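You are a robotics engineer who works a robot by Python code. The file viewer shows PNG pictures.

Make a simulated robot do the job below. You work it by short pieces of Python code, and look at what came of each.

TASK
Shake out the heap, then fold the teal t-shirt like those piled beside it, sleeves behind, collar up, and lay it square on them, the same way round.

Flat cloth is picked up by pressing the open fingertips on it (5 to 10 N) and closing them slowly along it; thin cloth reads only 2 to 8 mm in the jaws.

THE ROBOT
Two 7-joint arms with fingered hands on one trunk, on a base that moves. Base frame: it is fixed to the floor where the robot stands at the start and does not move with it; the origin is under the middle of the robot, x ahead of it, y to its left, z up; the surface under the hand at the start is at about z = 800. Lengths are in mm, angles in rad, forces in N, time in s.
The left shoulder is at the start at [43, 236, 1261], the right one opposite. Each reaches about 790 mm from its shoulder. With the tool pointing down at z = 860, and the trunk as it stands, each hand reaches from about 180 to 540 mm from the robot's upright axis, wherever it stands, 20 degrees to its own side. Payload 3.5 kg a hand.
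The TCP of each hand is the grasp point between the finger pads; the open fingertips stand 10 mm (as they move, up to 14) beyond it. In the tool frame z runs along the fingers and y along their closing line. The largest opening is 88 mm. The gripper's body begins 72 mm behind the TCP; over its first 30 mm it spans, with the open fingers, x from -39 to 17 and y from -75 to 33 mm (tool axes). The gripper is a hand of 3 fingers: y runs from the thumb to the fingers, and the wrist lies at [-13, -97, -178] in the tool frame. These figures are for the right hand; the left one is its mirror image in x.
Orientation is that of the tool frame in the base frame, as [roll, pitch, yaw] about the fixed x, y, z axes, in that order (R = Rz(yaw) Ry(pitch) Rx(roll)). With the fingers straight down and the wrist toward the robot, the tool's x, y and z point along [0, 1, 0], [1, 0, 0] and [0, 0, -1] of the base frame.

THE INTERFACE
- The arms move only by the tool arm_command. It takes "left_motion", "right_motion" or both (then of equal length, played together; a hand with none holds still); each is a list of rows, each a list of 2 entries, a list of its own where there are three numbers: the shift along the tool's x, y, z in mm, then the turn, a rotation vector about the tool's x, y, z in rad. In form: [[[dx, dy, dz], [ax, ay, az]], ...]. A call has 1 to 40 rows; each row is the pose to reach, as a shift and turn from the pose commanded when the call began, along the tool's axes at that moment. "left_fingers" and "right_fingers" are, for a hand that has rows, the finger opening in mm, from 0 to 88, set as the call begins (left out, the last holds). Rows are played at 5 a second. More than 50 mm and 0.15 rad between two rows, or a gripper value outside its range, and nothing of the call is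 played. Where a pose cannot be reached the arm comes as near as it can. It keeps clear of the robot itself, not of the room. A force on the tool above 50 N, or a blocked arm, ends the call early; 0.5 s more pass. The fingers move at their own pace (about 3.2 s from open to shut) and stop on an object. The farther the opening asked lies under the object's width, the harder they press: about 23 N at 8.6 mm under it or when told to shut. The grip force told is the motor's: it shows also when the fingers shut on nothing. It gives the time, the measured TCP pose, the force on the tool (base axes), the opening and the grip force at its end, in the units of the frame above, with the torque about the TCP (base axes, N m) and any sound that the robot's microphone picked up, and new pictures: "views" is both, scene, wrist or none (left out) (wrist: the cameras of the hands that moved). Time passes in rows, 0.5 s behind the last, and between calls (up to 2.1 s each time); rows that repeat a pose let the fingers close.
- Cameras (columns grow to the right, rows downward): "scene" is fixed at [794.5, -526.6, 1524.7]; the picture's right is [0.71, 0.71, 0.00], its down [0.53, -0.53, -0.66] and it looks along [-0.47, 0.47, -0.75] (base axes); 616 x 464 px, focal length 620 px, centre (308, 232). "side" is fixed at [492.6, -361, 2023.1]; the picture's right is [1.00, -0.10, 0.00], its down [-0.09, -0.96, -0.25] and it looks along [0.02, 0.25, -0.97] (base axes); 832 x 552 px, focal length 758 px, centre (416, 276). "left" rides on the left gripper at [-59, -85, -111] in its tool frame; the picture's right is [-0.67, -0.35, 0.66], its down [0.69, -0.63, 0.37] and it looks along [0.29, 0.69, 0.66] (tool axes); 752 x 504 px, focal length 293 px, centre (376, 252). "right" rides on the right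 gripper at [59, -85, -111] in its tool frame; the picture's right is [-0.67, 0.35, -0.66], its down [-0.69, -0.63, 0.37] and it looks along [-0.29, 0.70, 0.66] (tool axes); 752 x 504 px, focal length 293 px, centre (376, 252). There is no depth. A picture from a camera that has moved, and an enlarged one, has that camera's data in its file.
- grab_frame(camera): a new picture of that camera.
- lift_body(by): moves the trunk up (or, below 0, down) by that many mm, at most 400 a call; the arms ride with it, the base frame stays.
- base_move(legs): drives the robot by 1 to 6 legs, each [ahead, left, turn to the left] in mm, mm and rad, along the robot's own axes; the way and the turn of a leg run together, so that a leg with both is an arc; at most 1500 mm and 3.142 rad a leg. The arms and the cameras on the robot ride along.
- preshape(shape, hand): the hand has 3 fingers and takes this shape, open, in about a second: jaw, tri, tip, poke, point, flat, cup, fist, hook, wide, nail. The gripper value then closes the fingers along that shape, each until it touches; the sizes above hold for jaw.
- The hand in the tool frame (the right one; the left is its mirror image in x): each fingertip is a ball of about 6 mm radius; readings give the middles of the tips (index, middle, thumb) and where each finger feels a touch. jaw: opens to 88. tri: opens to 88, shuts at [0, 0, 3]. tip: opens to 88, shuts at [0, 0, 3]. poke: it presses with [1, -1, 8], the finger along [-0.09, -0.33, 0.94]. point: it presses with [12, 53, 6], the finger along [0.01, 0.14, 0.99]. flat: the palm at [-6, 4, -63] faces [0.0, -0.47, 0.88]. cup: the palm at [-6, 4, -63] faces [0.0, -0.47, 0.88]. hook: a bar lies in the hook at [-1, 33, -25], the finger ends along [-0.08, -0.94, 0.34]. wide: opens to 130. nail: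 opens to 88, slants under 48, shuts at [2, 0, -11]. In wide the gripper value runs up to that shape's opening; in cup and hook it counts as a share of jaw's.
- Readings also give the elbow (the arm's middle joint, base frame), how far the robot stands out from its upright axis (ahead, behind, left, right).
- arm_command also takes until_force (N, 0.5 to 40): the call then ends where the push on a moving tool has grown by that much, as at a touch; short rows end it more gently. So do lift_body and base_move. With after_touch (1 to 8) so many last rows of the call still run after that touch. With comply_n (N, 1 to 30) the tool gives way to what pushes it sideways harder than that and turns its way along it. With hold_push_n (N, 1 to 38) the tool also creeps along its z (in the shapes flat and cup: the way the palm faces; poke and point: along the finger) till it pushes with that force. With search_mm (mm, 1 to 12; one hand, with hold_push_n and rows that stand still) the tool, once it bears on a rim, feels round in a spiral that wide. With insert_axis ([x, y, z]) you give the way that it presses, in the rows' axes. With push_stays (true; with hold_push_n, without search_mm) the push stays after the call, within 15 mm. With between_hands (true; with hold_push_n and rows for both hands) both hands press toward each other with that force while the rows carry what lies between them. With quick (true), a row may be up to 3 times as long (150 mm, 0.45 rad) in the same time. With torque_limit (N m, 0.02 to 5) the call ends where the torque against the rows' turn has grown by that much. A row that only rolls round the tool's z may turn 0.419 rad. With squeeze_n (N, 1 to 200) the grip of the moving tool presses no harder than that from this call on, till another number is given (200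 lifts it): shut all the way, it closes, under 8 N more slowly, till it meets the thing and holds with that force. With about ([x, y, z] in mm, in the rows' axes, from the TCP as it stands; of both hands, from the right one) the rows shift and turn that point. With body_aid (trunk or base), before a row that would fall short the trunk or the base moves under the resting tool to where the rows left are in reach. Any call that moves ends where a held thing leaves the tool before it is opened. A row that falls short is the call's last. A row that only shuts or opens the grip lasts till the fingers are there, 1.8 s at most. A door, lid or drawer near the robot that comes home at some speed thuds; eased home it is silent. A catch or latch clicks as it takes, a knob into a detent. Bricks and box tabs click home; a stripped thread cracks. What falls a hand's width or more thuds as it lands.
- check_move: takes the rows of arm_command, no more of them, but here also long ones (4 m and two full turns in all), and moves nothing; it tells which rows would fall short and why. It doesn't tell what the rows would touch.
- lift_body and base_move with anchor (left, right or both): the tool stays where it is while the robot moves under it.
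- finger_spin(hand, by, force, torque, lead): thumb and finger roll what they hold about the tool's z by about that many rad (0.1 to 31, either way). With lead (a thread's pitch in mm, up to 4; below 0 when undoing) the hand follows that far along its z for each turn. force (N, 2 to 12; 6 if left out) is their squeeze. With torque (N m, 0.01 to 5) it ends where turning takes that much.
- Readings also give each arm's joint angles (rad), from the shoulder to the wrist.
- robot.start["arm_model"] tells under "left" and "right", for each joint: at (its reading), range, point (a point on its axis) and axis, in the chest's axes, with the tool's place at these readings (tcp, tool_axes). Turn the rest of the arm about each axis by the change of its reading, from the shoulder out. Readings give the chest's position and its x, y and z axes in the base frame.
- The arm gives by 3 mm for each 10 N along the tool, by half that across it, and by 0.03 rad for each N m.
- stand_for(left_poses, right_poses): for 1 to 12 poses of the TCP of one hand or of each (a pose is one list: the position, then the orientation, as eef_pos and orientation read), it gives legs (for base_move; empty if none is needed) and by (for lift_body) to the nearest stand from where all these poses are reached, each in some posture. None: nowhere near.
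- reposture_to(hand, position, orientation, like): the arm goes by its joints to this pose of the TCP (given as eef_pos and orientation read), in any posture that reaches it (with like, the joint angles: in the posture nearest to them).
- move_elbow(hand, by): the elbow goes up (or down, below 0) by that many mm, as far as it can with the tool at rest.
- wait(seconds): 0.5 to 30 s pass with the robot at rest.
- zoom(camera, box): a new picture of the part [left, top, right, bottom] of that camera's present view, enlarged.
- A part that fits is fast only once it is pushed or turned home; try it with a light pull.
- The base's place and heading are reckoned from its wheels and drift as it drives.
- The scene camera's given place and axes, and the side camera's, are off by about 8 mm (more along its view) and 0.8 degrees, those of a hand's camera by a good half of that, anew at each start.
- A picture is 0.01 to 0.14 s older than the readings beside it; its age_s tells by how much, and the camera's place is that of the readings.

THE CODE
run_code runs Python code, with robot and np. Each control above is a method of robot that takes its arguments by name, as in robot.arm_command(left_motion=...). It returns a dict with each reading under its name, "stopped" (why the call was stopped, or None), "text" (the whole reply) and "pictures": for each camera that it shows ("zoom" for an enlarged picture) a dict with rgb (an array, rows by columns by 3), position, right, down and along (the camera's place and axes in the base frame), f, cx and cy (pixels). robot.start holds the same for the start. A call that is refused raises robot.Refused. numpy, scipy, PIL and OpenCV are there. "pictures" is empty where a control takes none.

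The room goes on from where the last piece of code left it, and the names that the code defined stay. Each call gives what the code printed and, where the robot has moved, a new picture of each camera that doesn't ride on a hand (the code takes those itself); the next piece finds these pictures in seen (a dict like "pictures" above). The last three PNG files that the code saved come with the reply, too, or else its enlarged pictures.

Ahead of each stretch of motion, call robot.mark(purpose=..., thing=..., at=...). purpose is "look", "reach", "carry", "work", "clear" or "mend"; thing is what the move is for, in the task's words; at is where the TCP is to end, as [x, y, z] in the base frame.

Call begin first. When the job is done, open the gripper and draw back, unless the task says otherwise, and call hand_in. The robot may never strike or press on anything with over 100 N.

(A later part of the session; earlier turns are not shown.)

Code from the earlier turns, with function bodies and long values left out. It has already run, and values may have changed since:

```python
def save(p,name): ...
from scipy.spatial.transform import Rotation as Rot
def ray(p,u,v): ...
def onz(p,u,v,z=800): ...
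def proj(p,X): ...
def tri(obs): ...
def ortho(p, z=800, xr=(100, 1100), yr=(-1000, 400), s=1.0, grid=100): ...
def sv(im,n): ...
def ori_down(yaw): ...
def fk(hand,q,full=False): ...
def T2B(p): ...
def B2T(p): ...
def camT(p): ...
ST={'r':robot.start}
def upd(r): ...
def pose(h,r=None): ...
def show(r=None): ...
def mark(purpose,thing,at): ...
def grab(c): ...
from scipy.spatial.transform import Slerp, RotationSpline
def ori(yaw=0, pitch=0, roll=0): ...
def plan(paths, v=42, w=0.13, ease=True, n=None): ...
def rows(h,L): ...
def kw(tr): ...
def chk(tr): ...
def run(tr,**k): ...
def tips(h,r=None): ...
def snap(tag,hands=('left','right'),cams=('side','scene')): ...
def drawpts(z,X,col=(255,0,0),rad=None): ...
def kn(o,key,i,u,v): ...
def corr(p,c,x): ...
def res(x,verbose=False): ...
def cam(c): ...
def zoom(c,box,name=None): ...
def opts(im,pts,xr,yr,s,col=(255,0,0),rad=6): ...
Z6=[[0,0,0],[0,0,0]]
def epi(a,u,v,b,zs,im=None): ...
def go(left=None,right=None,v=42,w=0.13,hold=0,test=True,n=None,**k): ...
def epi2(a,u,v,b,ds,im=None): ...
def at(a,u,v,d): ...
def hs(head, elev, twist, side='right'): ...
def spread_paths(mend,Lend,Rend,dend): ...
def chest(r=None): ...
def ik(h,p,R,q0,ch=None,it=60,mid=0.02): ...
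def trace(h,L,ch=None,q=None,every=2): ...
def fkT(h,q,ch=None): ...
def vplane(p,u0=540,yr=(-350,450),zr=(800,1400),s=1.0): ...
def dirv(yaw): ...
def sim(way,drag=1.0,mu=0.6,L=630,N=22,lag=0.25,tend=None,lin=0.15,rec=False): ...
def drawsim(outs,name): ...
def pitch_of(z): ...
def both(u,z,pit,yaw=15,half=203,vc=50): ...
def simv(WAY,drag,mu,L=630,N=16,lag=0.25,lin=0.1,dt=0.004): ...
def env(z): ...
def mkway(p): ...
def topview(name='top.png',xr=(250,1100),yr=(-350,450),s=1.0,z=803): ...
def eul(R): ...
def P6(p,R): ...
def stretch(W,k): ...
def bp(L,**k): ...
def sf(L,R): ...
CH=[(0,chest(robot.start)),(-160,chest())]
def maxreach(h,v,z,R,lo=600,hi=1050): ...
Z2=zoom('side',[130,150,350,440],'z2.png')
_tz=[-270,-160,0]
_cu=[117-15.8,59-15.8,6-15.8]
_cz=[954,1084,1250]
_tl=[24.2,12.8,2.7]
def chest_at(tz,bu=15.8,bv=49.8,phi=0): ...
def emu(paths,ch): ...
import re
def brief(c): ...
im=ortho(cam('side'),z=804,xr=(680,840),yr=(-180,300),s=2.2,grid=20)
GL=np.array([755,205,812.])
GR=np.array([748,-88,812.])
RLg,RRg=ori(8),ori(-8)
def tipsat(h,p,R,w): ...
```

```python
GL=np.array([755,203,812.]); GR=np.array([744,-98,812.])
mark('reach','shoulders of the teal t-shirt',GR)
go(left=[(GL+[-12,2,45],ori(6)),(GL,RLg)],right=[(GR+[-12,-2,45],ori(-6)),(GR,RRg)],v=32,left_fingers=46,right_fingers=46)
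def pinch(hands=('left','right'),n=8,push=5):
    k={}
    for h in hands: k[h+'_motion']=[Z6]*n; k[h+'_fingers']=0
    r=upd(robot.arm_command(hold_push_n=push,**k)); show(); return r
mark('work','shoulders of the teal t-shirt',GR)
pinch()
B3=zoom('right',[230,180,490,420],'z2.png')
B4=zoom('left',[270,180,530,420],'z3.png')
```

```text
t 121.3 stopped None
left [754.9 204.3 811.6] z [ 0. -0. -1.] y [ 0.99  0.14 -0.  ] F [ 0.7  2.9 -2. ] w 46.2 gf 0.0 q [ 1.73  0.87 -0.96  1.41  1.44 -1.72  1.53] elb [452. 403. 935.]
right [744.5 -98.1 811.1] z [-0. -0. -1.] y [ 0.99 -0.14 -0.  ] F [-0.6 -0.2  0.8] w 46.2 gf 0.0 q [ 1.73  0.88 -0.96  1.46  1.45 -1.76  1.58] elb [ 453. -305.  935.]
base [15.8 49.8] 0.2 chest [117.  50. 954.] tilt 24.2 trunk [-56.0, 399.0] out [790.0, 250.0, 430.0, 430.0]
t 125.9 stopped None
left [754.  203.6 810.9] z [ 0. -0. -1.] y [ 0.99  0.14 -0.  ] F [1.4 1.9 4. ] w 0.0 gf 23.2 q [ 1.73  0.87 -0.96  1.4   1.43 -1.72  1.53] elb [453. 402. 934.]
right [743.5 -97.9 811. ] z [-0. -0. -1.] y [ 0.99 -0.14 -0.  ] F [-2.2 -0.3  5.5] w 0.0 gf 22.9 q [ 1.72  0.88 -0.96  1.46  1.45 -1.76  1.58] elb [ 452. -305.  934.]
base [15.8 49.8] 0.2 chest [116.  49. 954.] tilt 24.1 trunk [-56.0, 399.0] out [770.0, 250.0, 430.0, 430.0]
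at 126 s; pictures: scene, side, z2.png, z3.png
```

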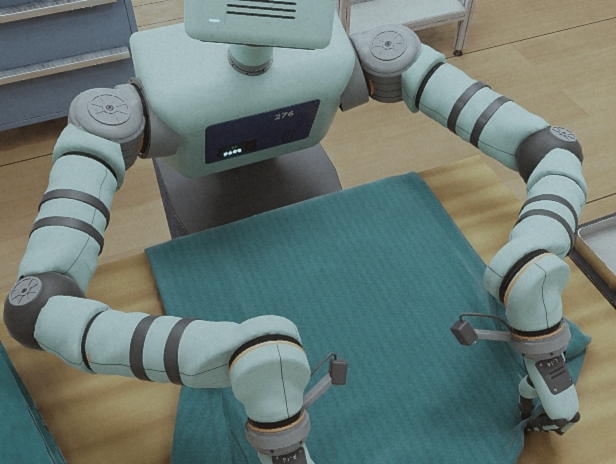

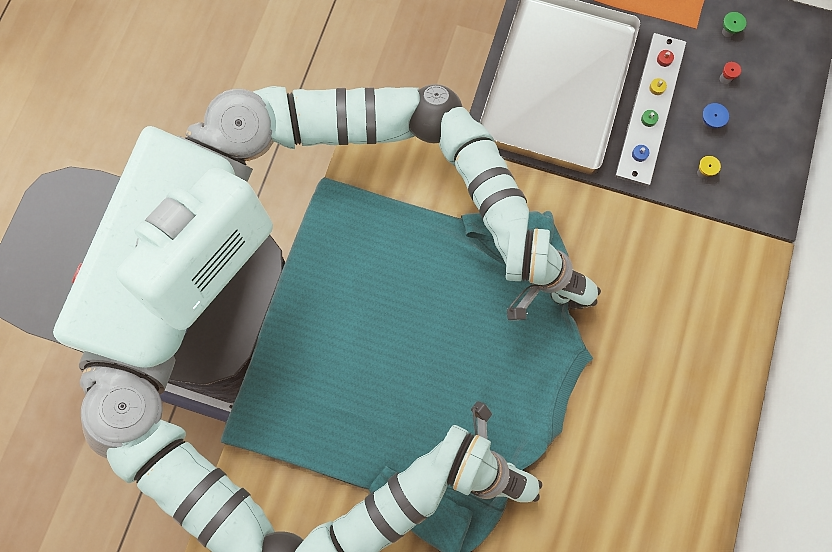

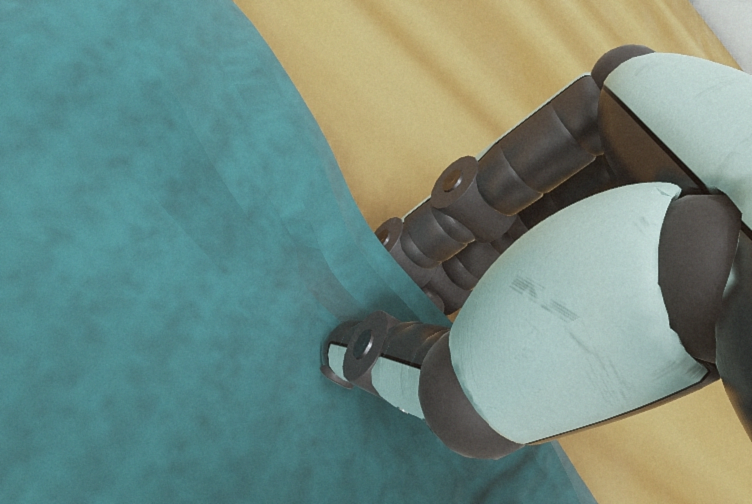

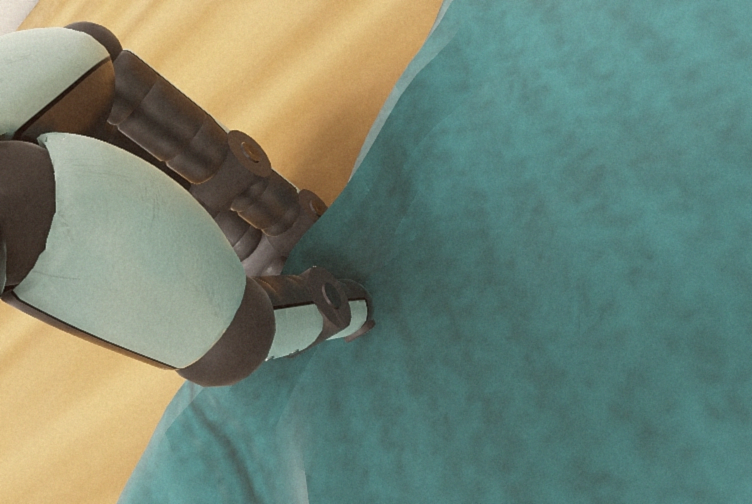

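```python
Lp=[([775,205,838],ori(8,3)),([850,207,842],ori(8,12)),([866,207,828],ori(8,14)),([858,207,814],ori(8,12))]
Rp=[([766,-100,842],ori(-8,3)),([847,-102,846],ori(-8,12)),([864,-102,830],ori(-8,14)),([856,-102,814],ori(-8,12))]
mark('work','draw the teal t-shirt onto the table',Rp[-1][0])
go(left=Lp,right=Rp,v=20)
topview();
B3=cam('right'); save(B3,'right.png')
```

```text
t 128.3 stopped None
left [858.9 207.8 814.1] z [ 0.21  0.03 -0.98] y [0.97 0.14 0.21] F [1.2 2.5 2.7] w 0.0 gf 22.9 q [ 1.8   0.66 -0.97  0.91  1.07 -1.3   1.21] elb [472. 338. 933.]
right [ 856.9 -102.5  815.2] z [ 0.21 -0.03 -0.98] y [ 0.97 -0.14  0.21] F [1.1 0.7 7.2] w 0.0 gf 23.4 q [ 1.79  0.66 -0.96  0.93  1.07 -1.32  1.24] elb [ 472. -239.  933.]
base [15.9 49.9] 0.2 chest [116.  49. 954.] tilt 24.1 trunk [-56.0, 399.0] out [860.0, 250.0, 360.0, 360.0]
at 129 s; pictures: scene, side, top.png, right.png
```

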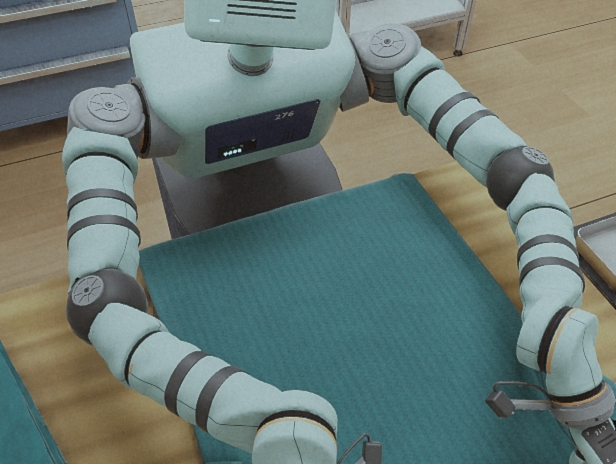

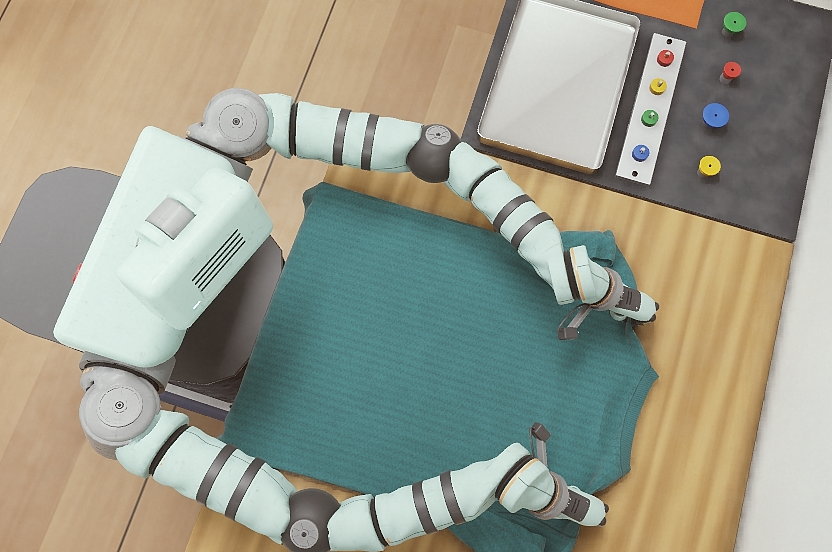

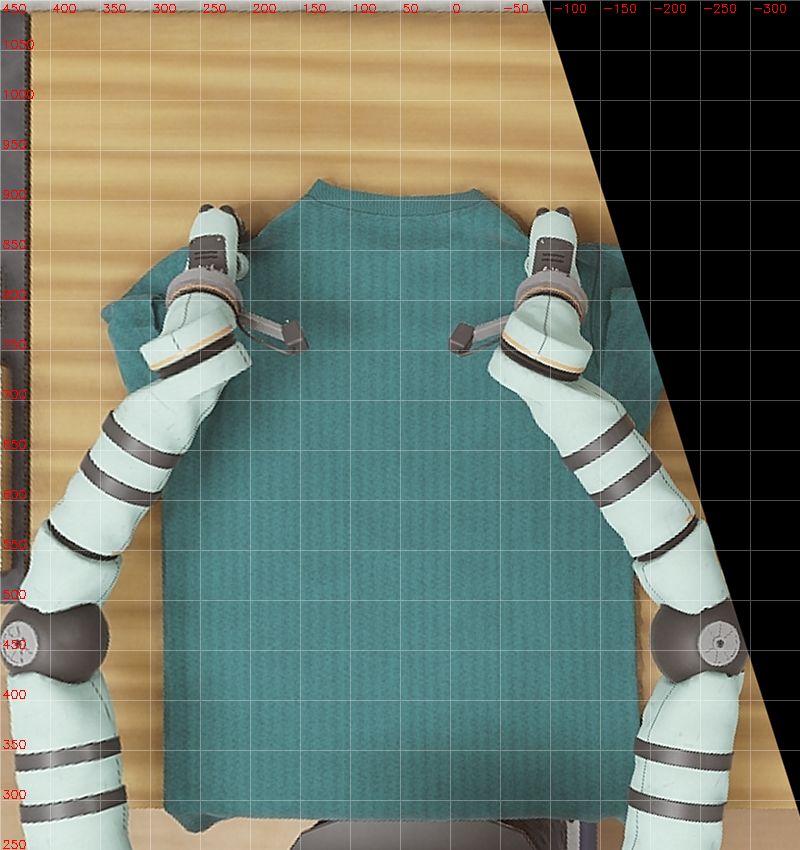

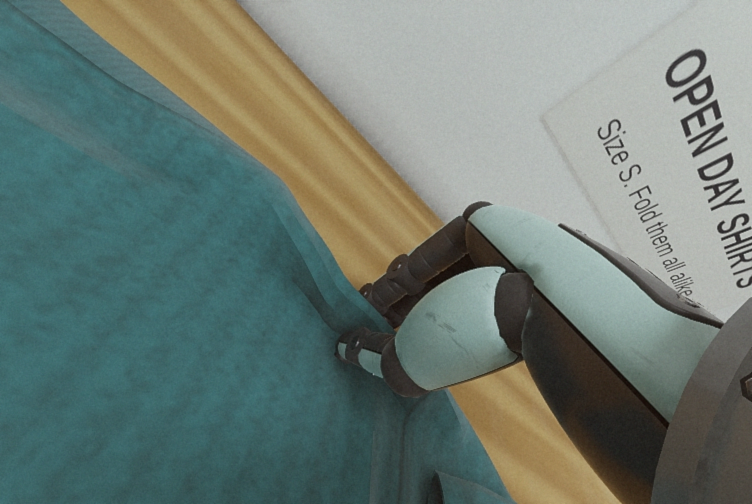

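```python
def release_then(left=None,right=None,w=46,rise=(3,6,10,16),shift=None,v=42,wr=0.13,**k):
    paths={h:x for h,x in [('left',left),('right',right)] if x}; pre={}
    for h in paths:
        p,R=pose(h); s=np.array(shift[h] if shift else [0,0,0],float)
        pre[h]=[(p+[0,0,z]+s*z/rise[-1],R) for z in rise]
    old=ST['r']; fake=dict(old)
    for h in paths:
        fake[h+'_eef_pos']=T2B(pre[h][-1][0])
    ST['r']=fake
    try: tr=plan(paths,v=v,w=wr)
    finally: ST['r']=old
    tr={h:pre[h]+tr[h] for h in paths}
    c=chk(tr)
    if 'short' in c: raise RuntimeError('NOT MOVED '+c)
    r=run(tr,**{h+'_fingers':w for h in paths},**k); show(); return r
mark('clear','shoulders of the teal t-shirt',[430,170,880])
release_then(left=[([850,215,865],ori(5,10)),([790,290,880],ori(-25,5)),([745,345,870],ori(-48,0))],
             right=[([845,-100,865],ori(-3,10)),([650,-20,900],ori(35,3)),([430,170,865],ori(72,0))],shift={'left':[6,0,0],'right':[6,0,0]})
topview(); PLa=cam('left'); save(PLa,'left.png'); PRa=cam('right'); save(PRa,'right.png')
```

```text
t 133.7 stopped None
left [745.5 344.9 867.5] z [-0.01  0.   -1.  ] y [ 0.67 -0.75 -0.01] F [ 0.8  0.4 -1.3] w 45.8 gf 0.1 q [ 1.65  1.07 -0.61  1.03  2.11 -1.72 -0.03] elb [419. 460. 948.]
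right [428.3 168.7 864.2] z [-0.01  0.   -1.  ] y [0.31 0.95 0.  ] F [-0.1 -0.2 -0.9] w 45.8 gf 0.0 q [ 1.93  0.55 -0.98  2.05  1.78 -1.59  1.15] elb [ 479. -195.  963.]
base [15.8 49.8] 0.2 chest [117.  51. 954.] tilt 24.2 trunk [-56.0, 399.0] out [780.0, 250.0, 480.0, 310.0]
at 134 s; pictures: scene, side, top.png, left.png, right.png
```

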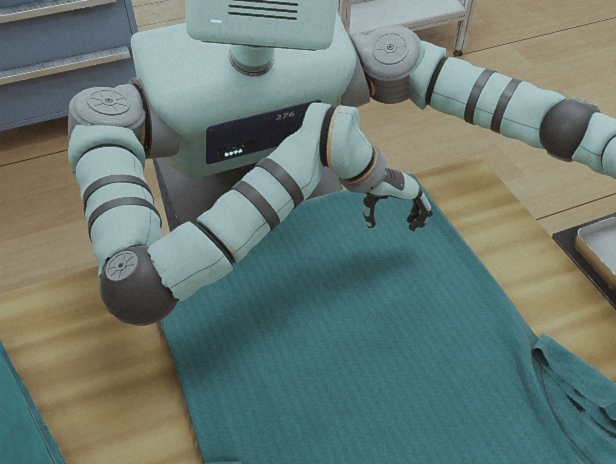

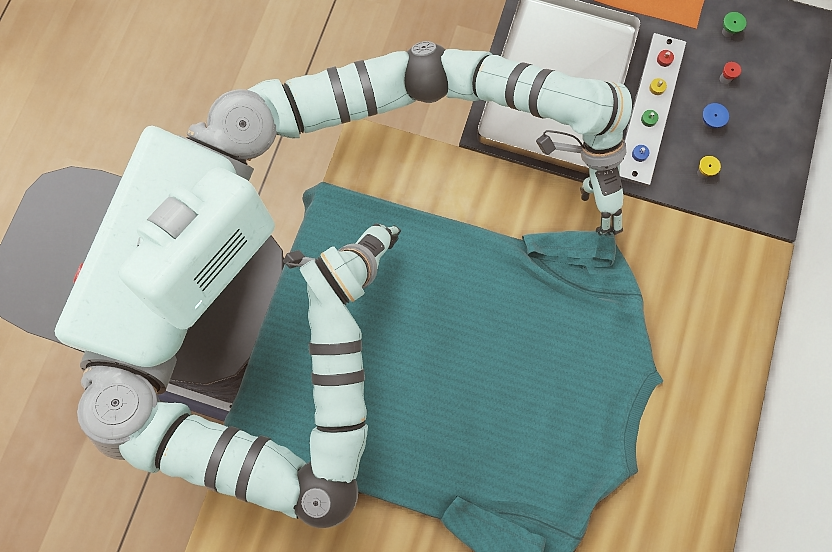

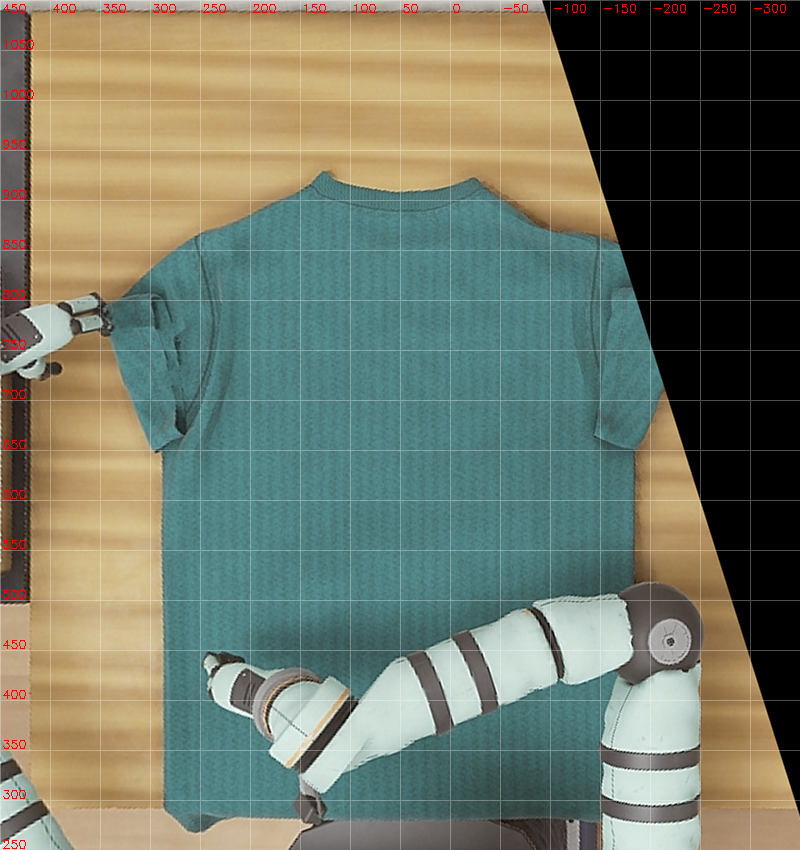

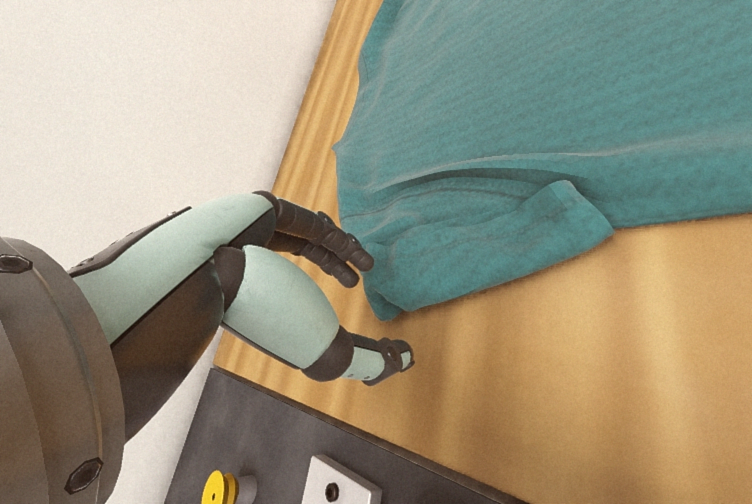

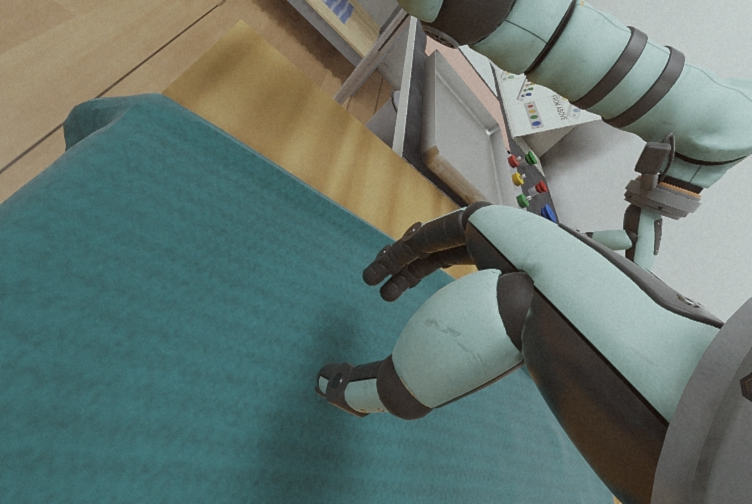

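```python
def arc(p0,p1,hgt,R0,R1=None,n=6):
    p0=np.array(p0,float);p1=np.array(p1,float);R1=R0 if R1 is None else R1; S=Slerp([0,1],Rot.from_matrix([R0,R1])); out=[]
    for a in np.linspace(0,np.pi,n+1)[1:]:
        s=(1-np.cos(a))/2; out.append((p0+(p1-p0)*s+[0,0,hgt*np.sin(a)],S(s).as_matrix()))
    return out
for tz in [-270,-250,-230,-210]:
  for un in [320,335,350]:
    GL=np.array([738,322,813.]); GR=np.array([un,286,811.]); RL=ori(-55); RR=ori(80)
    L=[(GL+[0,0,40],RL),(GL,RL),(GL+[0,-60,80],RL)]+[([738,190,915],RL),([738,72,826],RL),([738,60,870],RL)]
    R_=[(GR+[10,-30,40],RR),(GR,RR),(GR+[0,-40,50],RR),([un,190,880],RR),([un,112,820],RR),([un,100,860],RR)]
    print(tz,un,brief(emu({'left':L,'right':R_},chest_at(tz))))
im=ortho(PLa,z=806,xr=(620,900),yr=(180,380),s=2.5,grid=20); opts(im,tipsat('left',GL,RL,44),(620,900),(180,380),2.5); sv(im,'z1.png')
zoom('right',[30,50,280,220],'z2.png');
```

```text
-270 320 right hand would fall short: row 3, 4, 5, 6 (row 3: the arm would meet the robot's body; short by 41.0 mm and 0.0 rad
-270 335 ok
-270 350 ok
-250 320 ok
-250 335 ok
-250 350 ok
-230 320 ok
-230 335 ok
-230 350 ok
-210 320 ok
-210 335 ok
-210 350 ok
at 134 s; pictures: scene, side, z1.png, z2.png
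```

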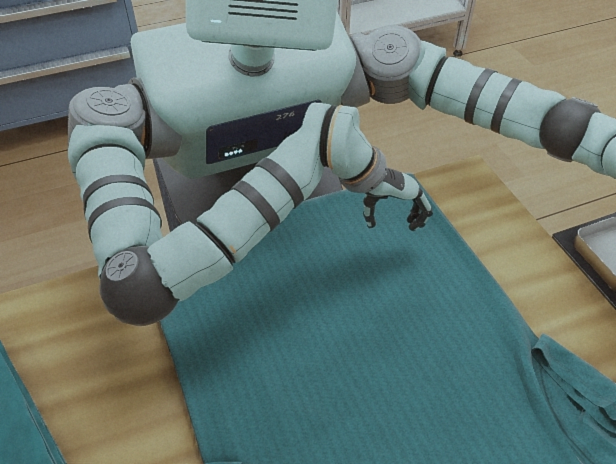

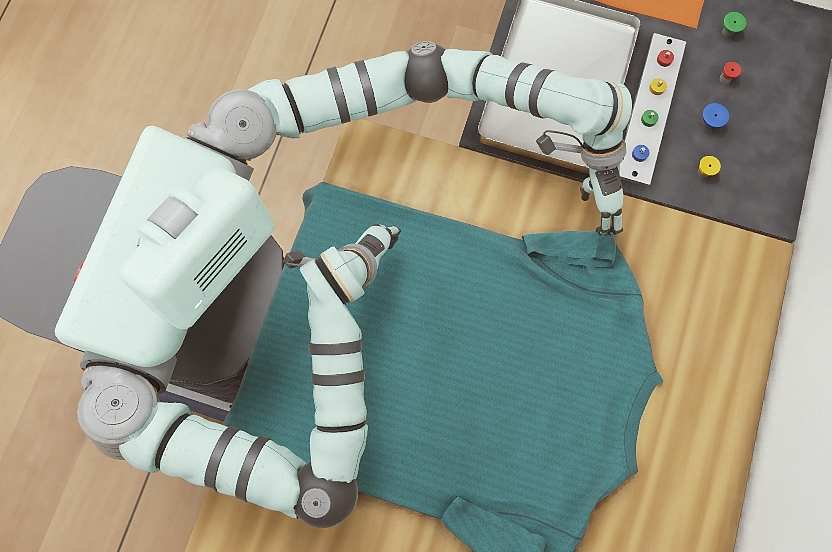

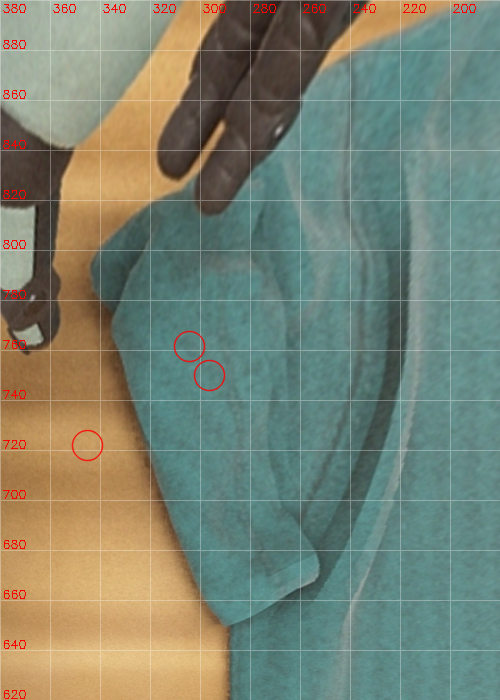

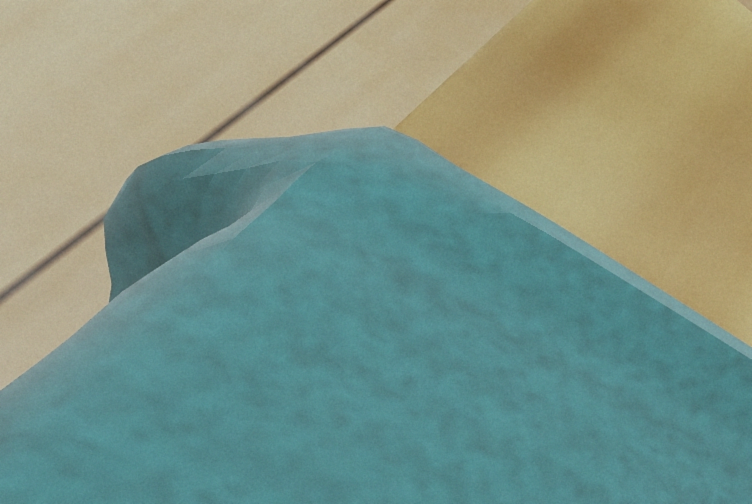

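```python
mark('reach','left side and sleeve of the teal t-shirt',[320,284,810])
r=upd(robot.lift_body(by=35)); show()
RL=ori(-58); RR=ori(82)
GL=np.array([750,325,810.5]); GR=np.array([320,284,809.5])
go(left=[(GL+[0,5,40],RL),(GL+[0,0,8],RL),(GL,RL)],right=[(GR+[12,-12,42],RR),(GR+[0,0,8],RR),(GR,RR)],v=30,left_fingers=42,right_fingers=40)
B3=zoom('right',[180,180,490,440],'z2.png')
B4=zoom('left',[270,180,580,440],'z3.png')
```

```text
t 134.8 stopped None
left [747.  344.8 900.2] z [-0.01 -0.   -1.  ] y [ 0.67 -0.75 -0.  ] F [-0.   0.1 -0.1] w 45.8 gf 0.1 q [ 1.57  0.9  -0.42  0.87  1.96 -1.81 -0.08] elb [419. 431. 979.]
right [430.5 168.5 897.7] z [-0.01 -0.   -1.  ] y [ 0.31  0.95 -0.  ] F [-1.4  0.6  0.2] w 45.8 gf 0.0 q [ 2.02  0.64 -1.2   2.01  1.76 -1.28  1.01] elb [ 453. -212. 1060.]
base [15.9 49.9] 0.2 chest [ 99.  51. 997.] tilt 20.3 trunk [-91.0, 364.0] out [780.0, 250.0, 460.0, 320.0]
t 136.8 stopped None
left [748.4 325.3 813.5] z [ 0.  0. -1.] y [ 0.53 -0.85  0.  ] F [-0.3  0.1  0.6] w 42.1 gf 0.0 q [ 1.46  0.8  -0.39  0.8   1.91 -1.72 -0.37] elb [421. 415. 937.]
right [316.9 284.3 811.6] z [ 0.  0. -1.] y [0.13 0.99 0.  ] F [-0.3  0.4  0.4] w 39.8 gf 0.1 q [ 2.02  0.15 -1.35  1.85  1.44 -1.2   1.17] elb [ 438.  -72. 1014.]
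base [15.8 49.8] 0.2 chest [ 97.  51. 998.] tilt 20.2 trunk [-91.0, 364.0] out [770.0, 250.0, 440.0, 310.0]
at 137 s; pictures: scene, side, z2.png, z3.png
```

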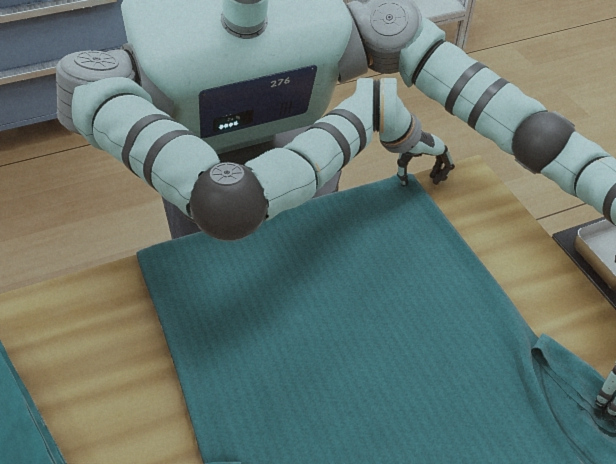

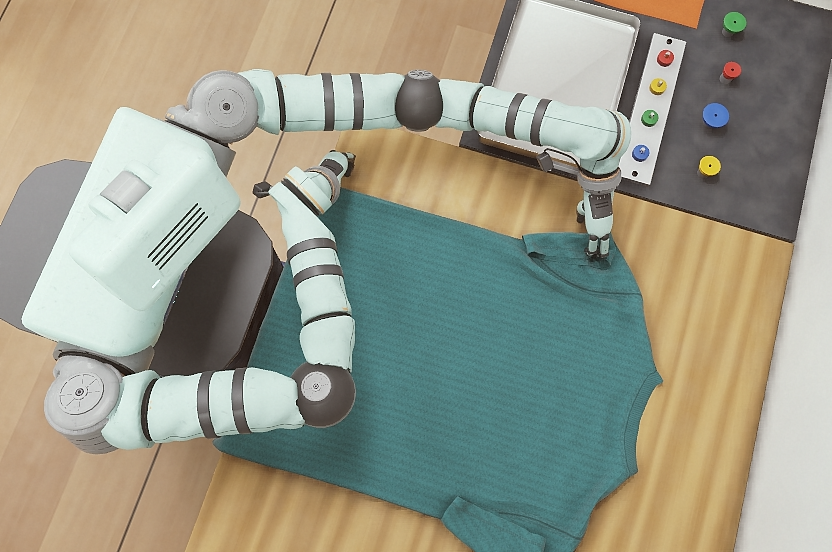

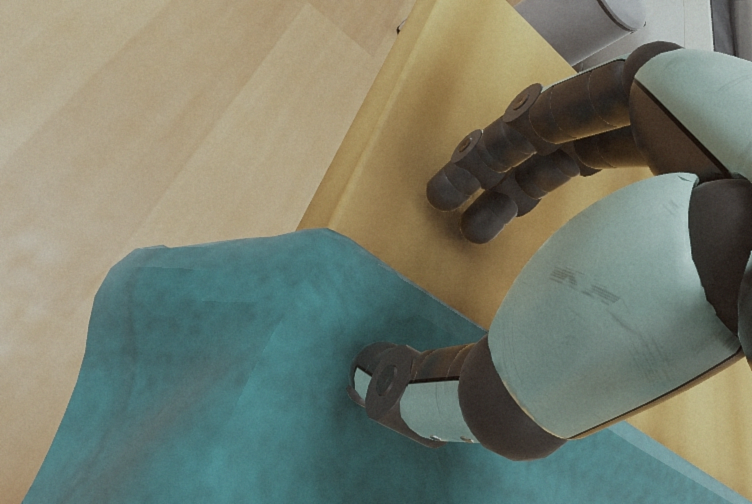

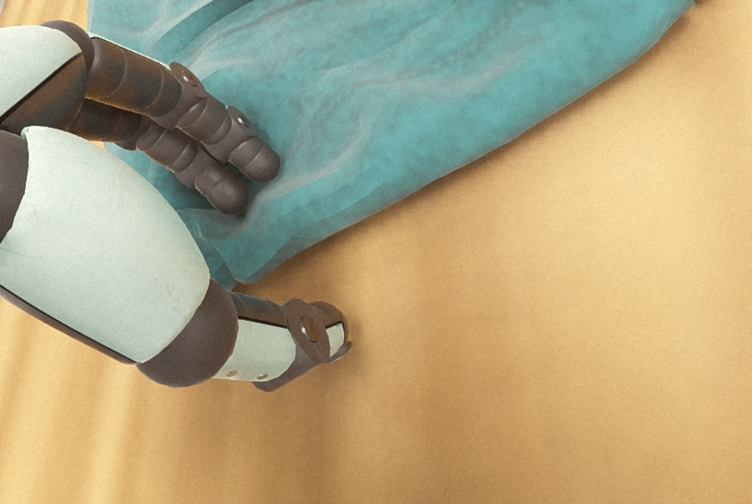

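```python
def scoop(spec,n=8,**k):
    # spec: {hand:(dz, shift along tool y)}
    kk={}
    for h,(dz,dy) in spec.items():
        kk[h+'_motion']=[[[0,float(dy*min(1,(i+0.5)/n)),float(dz*min(1,(i+1)/2))],[0,0,0]] for i in range(n+1)]+[[[0,float(dy),float(dz)],[0,0,0]]]*2
        kk[h+'_fingers']=0
    r=upd(robot.arm_command(**kk,**k)); show(); return r
mark('work','left side and sleeve of the teal t-shirt',[317,270,810])
scoop({'left':(3.5,14),'right':(2.5,-13)})
B3=zoom('right',[180,180,490,440],'z2.png')
B4=zoom('left',[270,180,580,440],'z3.png')
```

```text
t 139.6 stopped None
left [755.8 313.9 812.2] z [ 0.  0. -1.] y [ 0.53 -0.85  0.  ] F [-0.2 -1.1  5.4] w 0.0 gf 23.1 q [ 1.5   0.76 -0.4   0.73  1.89 -1.7  -0.4 ] elb [428. 400. 942.]
right [315.2 271.2 811. ] z [-0. -0. -1.] y [ 0.13  0.99 -0.  ] F [ 0.3 -0.2  3.7] w 0.0 gf 23.1 q [ 2.01  0.18 -1.36  1.91  1.43 -1.2   1.19] elb [ 442.  -82. 1014.]
base [15.8 49.8] 0.2 chest [ 96.  50. 997.] tilt 20.1 trunk [-91.0, 364.0] out [770.0, 250.0, 430.0, 310.0]
at 140 s; pictures: scene, side, z2.png, z3.png
```

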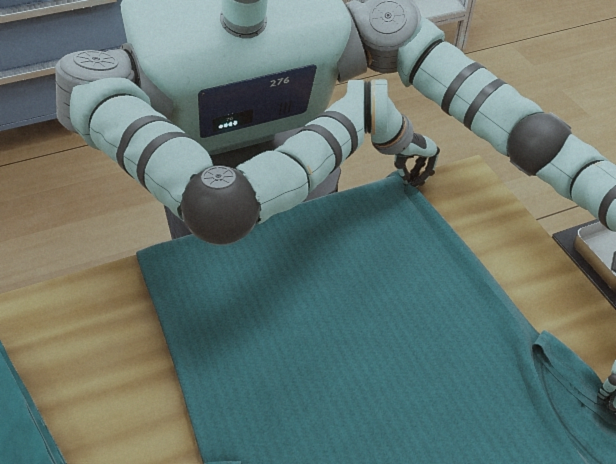

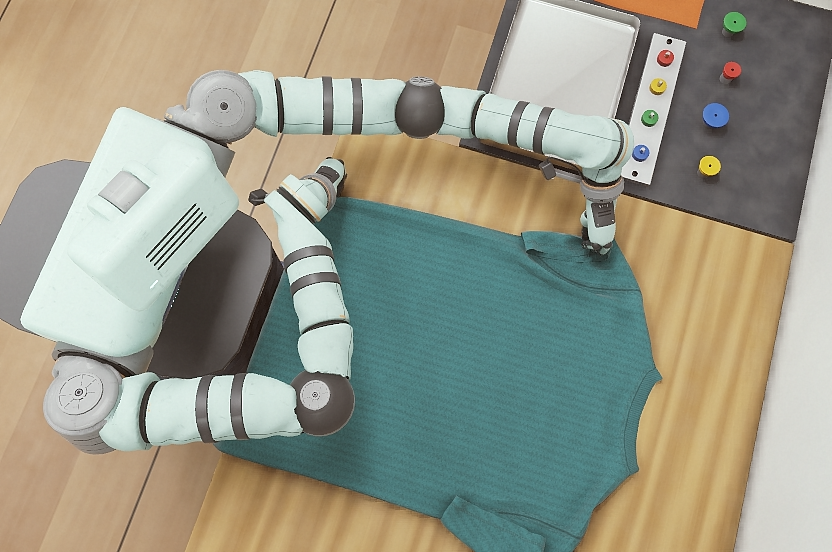

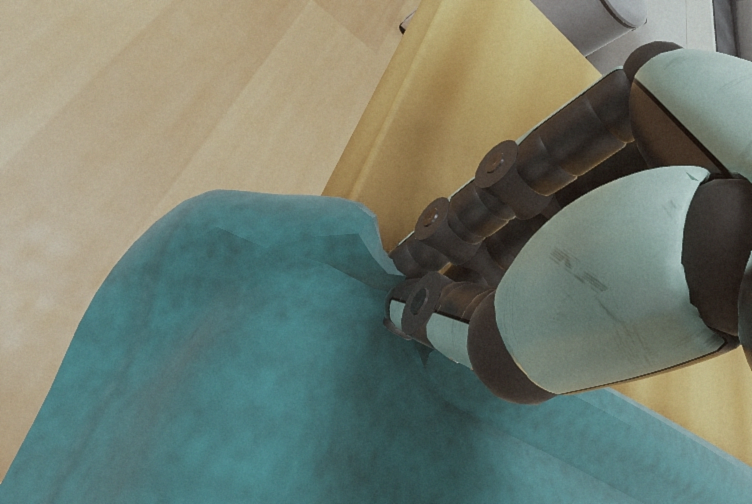

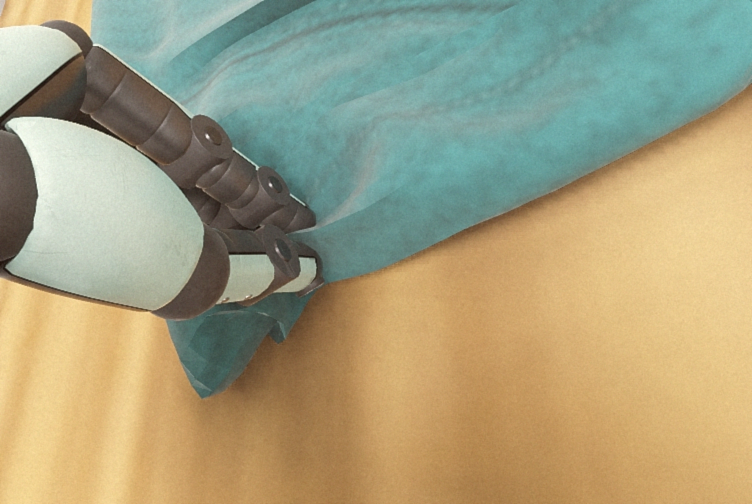

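```python
pl,RL=pose('left'); pr,RR=pose('right')
def circ(p,vc,r,angs,sgn=1,z0=808,k=0.95):
    return [np.array([p[0],vc+sgn*r*np.cos(np.radians(a)),z0+k*r*np.sin(np.radians(a))]) for a in angs]
Lp=[(q,RL) for q in circ(pl,187,128,[25,55,85])]
Rp=[(q,RR) for q in circ(pr,187,84,[25,55,85])]
mark('work','fold the left side and sleeve behind',[315,115,820])
go(left=Lp,right=Rp,v=28)
save(cam('left'),'left.png'); save(cam('right'),'right.png')
```

```text
t 142.4 stopped None
left [756.9 197.3 926.3] z [ 0.  0. -1.] y [ 0.53 -0.85 -0.  ] F [-0.1  2.  -2. ] w 0.0 gf 22.9 q [ 1.75  0.64 -0.48  0.78  1.88 -1.81 -0.05] elb [451. 346. 999.]
right [316.  193.9 885.7] z [-0.  0. -1.] y [0.13 0.99 0.  ] F [ 0.5  0.8 -1.1] w 0.0 gf 22.7 q [ 2.11  0.47 -1.23  2.18  1.66 -1.25  1.23] elb [ 450. -156. 1074.]
base [15.8 49.8] 0.2 chest [ 98.  50. 997.] tilt 20.2 trunk [-91.0, 364.0] out [770.0, 250.0, 370.0, 300.0]
at 143 s; pictures: scene, side, left.png, right.png
```

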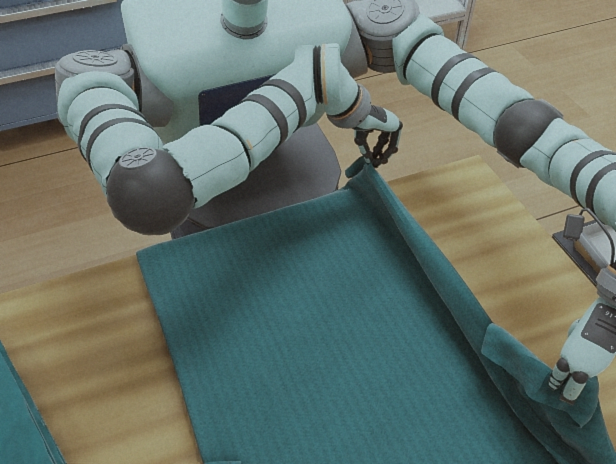

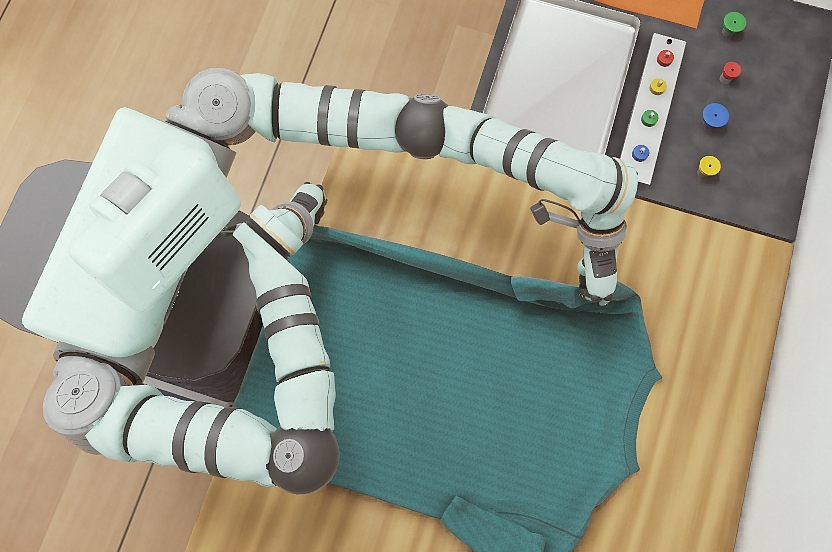

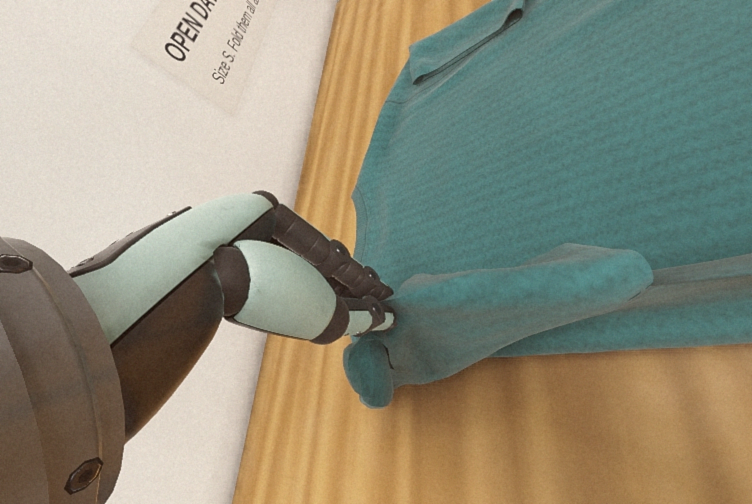

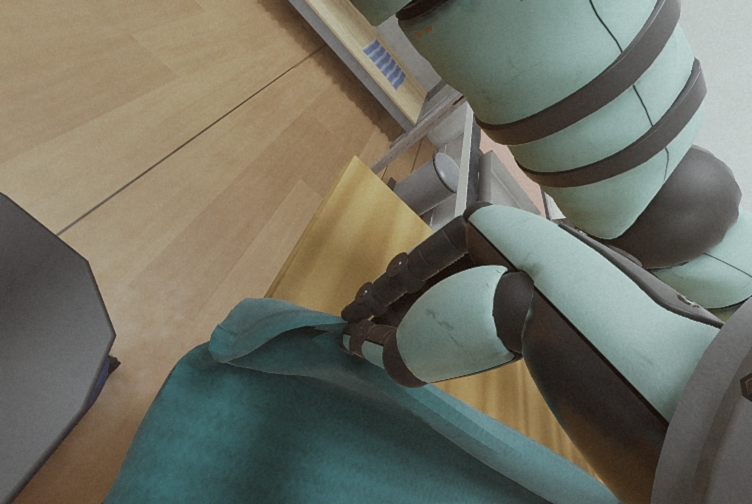

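```python
Lp=[([758,135,912],RL),([758,88,868],RL),([758,70,828],RL)]
Rp=[([314,152,876],RR),([313,124,848],RR),([313,113,820],RR)]
go(left=Lp,right=Rp,v=26)
topview(); save(cam('left'),'left.png'); save(cam('right'),'right.png')
```

```text
t 146.1 stopped None
left [758.   70.5 826.8] z [ 0.  0. -1.] y [ 0.53 -0.85 -0.  ] F [ 0.1  1.3 -1. ] w 0.0 gf 23.3 q [ 1.69  0.38 -0.57  0.72  1.63 -1.49 -0.08] elb [455. 275. 954.]
right [312.5 114.2 819.5] z [-0.  0. -1.] y [0.13 0.99 0.  ] F [-0.1  1.5  0.6] w 0.0 gf 23.0 q [ 1.88  0.65 -1.32  2.47  1.43 -1.27  1.28] elb [ 455. -229. 1015.]
base [15.8 49.8] 0.2 chest [ 98.  49. 997.] tilt 20.2 trunk [-91.0, 364.0] out [770.0, 250.0, 300.0, 350.0]
at 146 s; pictures: scene, side, top.png, left.png, right.png
```

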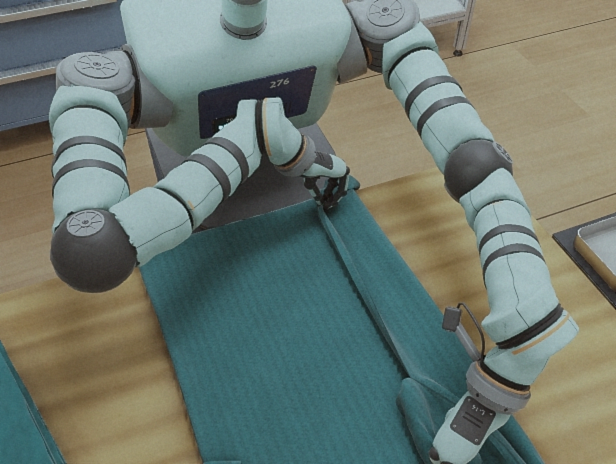

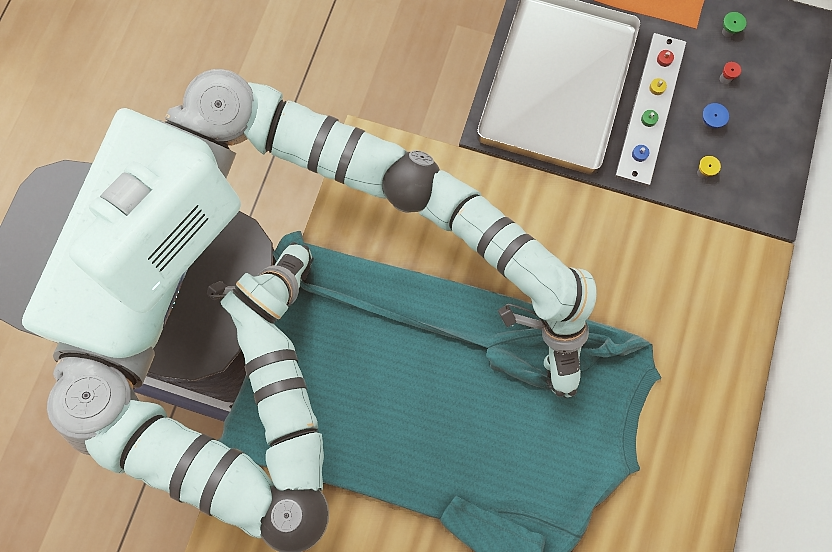

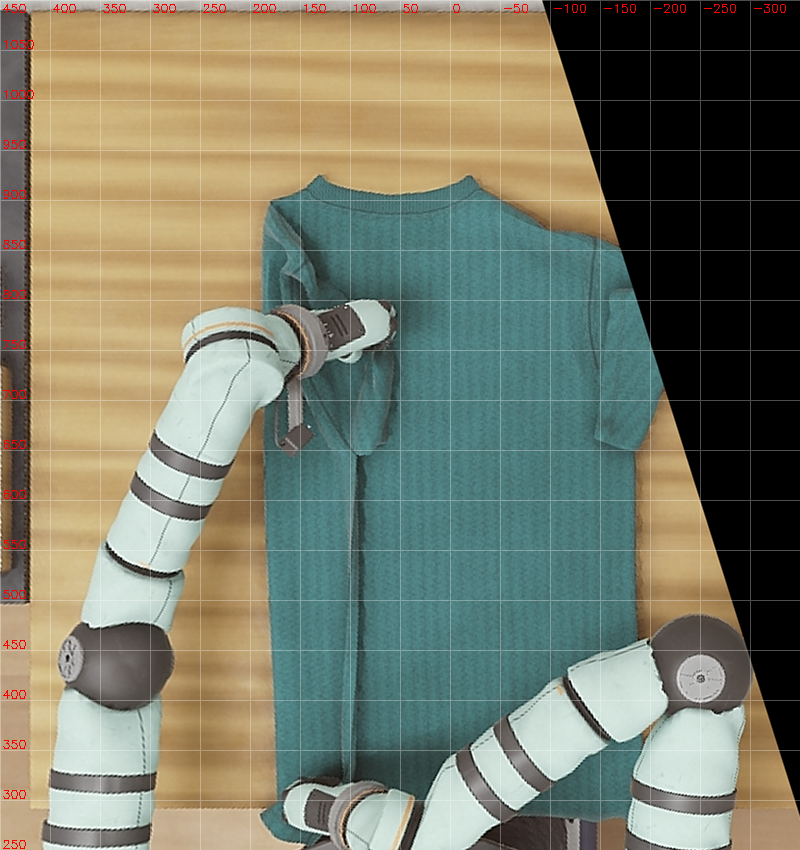

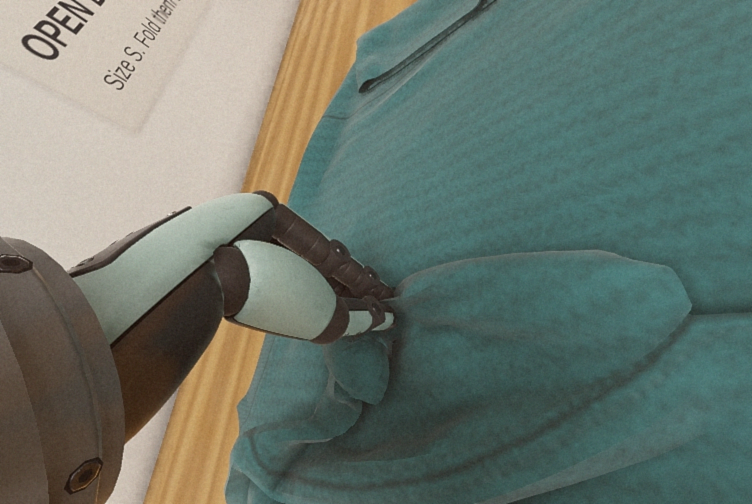

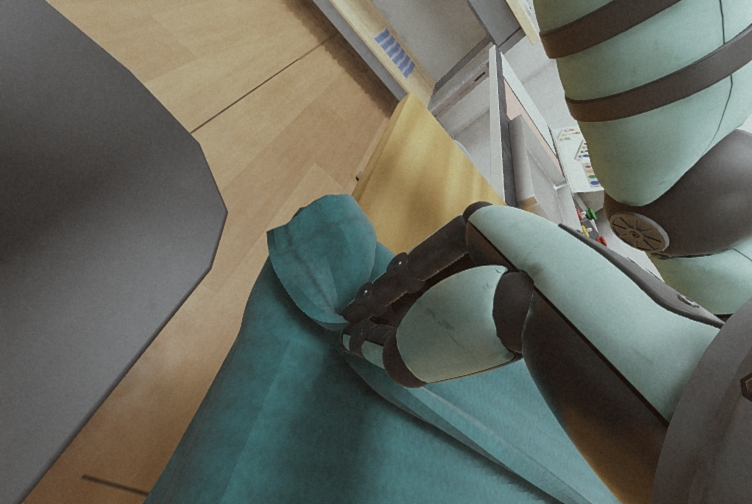

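```python
zoom('right',[220,160,420,400],'z1.png'); zoom('scene',[270,140,410,270],'z2.png'); zoom('side',[530,290,690,420],'z3.png');
```

```text
at 146 s; pictures: z1.png, z2.png, z3.png
```

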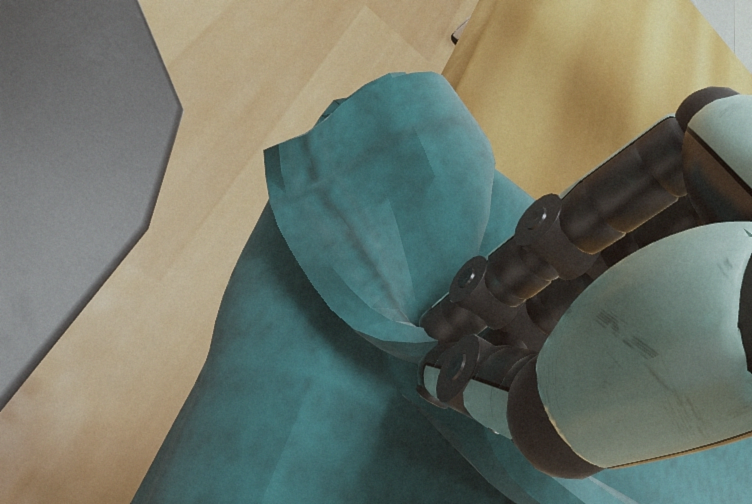

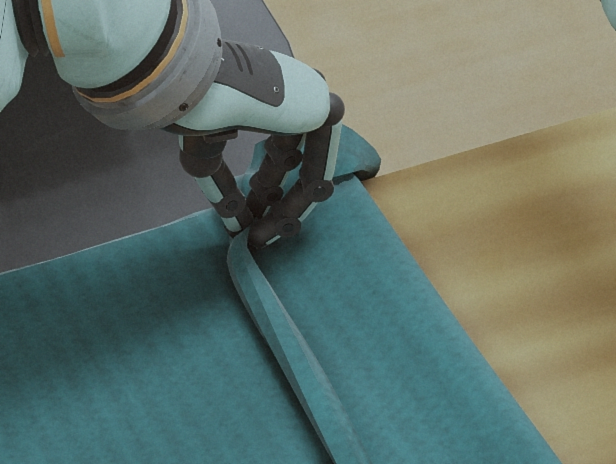

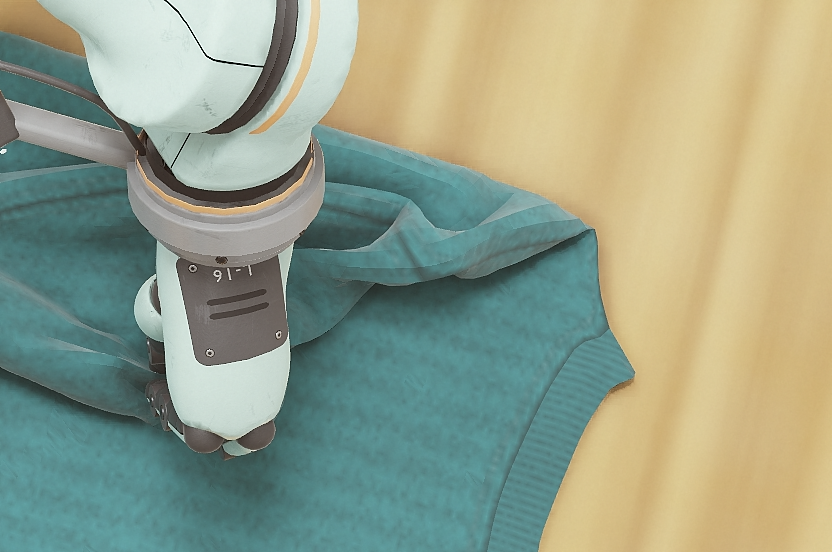

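```python
Lp=[([758,78,838],RL),([758,80,826],RL)]
Rp=[([313,134,846],RR),([313,140,822],RR)]
mark('work','fold the left side and sleeve behind',Rp[-1][0])
go(left=Lp,right=Rp,v=16)
topview(s=1.2,xr=(230,980),yr=(-260,330)); zoom('scene',[270,140,410,270],'z2.png');
```

```text
t 147.5 stopped None
left [758.1  80.4 826.7] z [ 0.  0. -1.] y [ 0.53 -0.85 -0.  ] F [0.8 0.9 0.3] w 0.0 gf 22.9 q [ 1.68  0.4  -0.56  0.74  1.64 -1.51 -0.08] elb [454. 283. 951.]
right [313.  139.6 822.1] z [-0.  0. -1.] y [0.13 0.99 0.  ] F [ 0.2  0.5 -0.9] w 0.0 gf 22.8 q [ 1.92  0.57 -1.32  2.39  1.44 -1.27  1.29] elb [ 458. -202. 1019.]
base [15.8 49.8] 0.2 chest [ 98.  49. 997.] tilt 20.2 trunk [-91.0, 364.0] out [770.0, 250.0, 310.0, 320.0]
at 148 s; pictures: scene, side, top.png, z2.png
```

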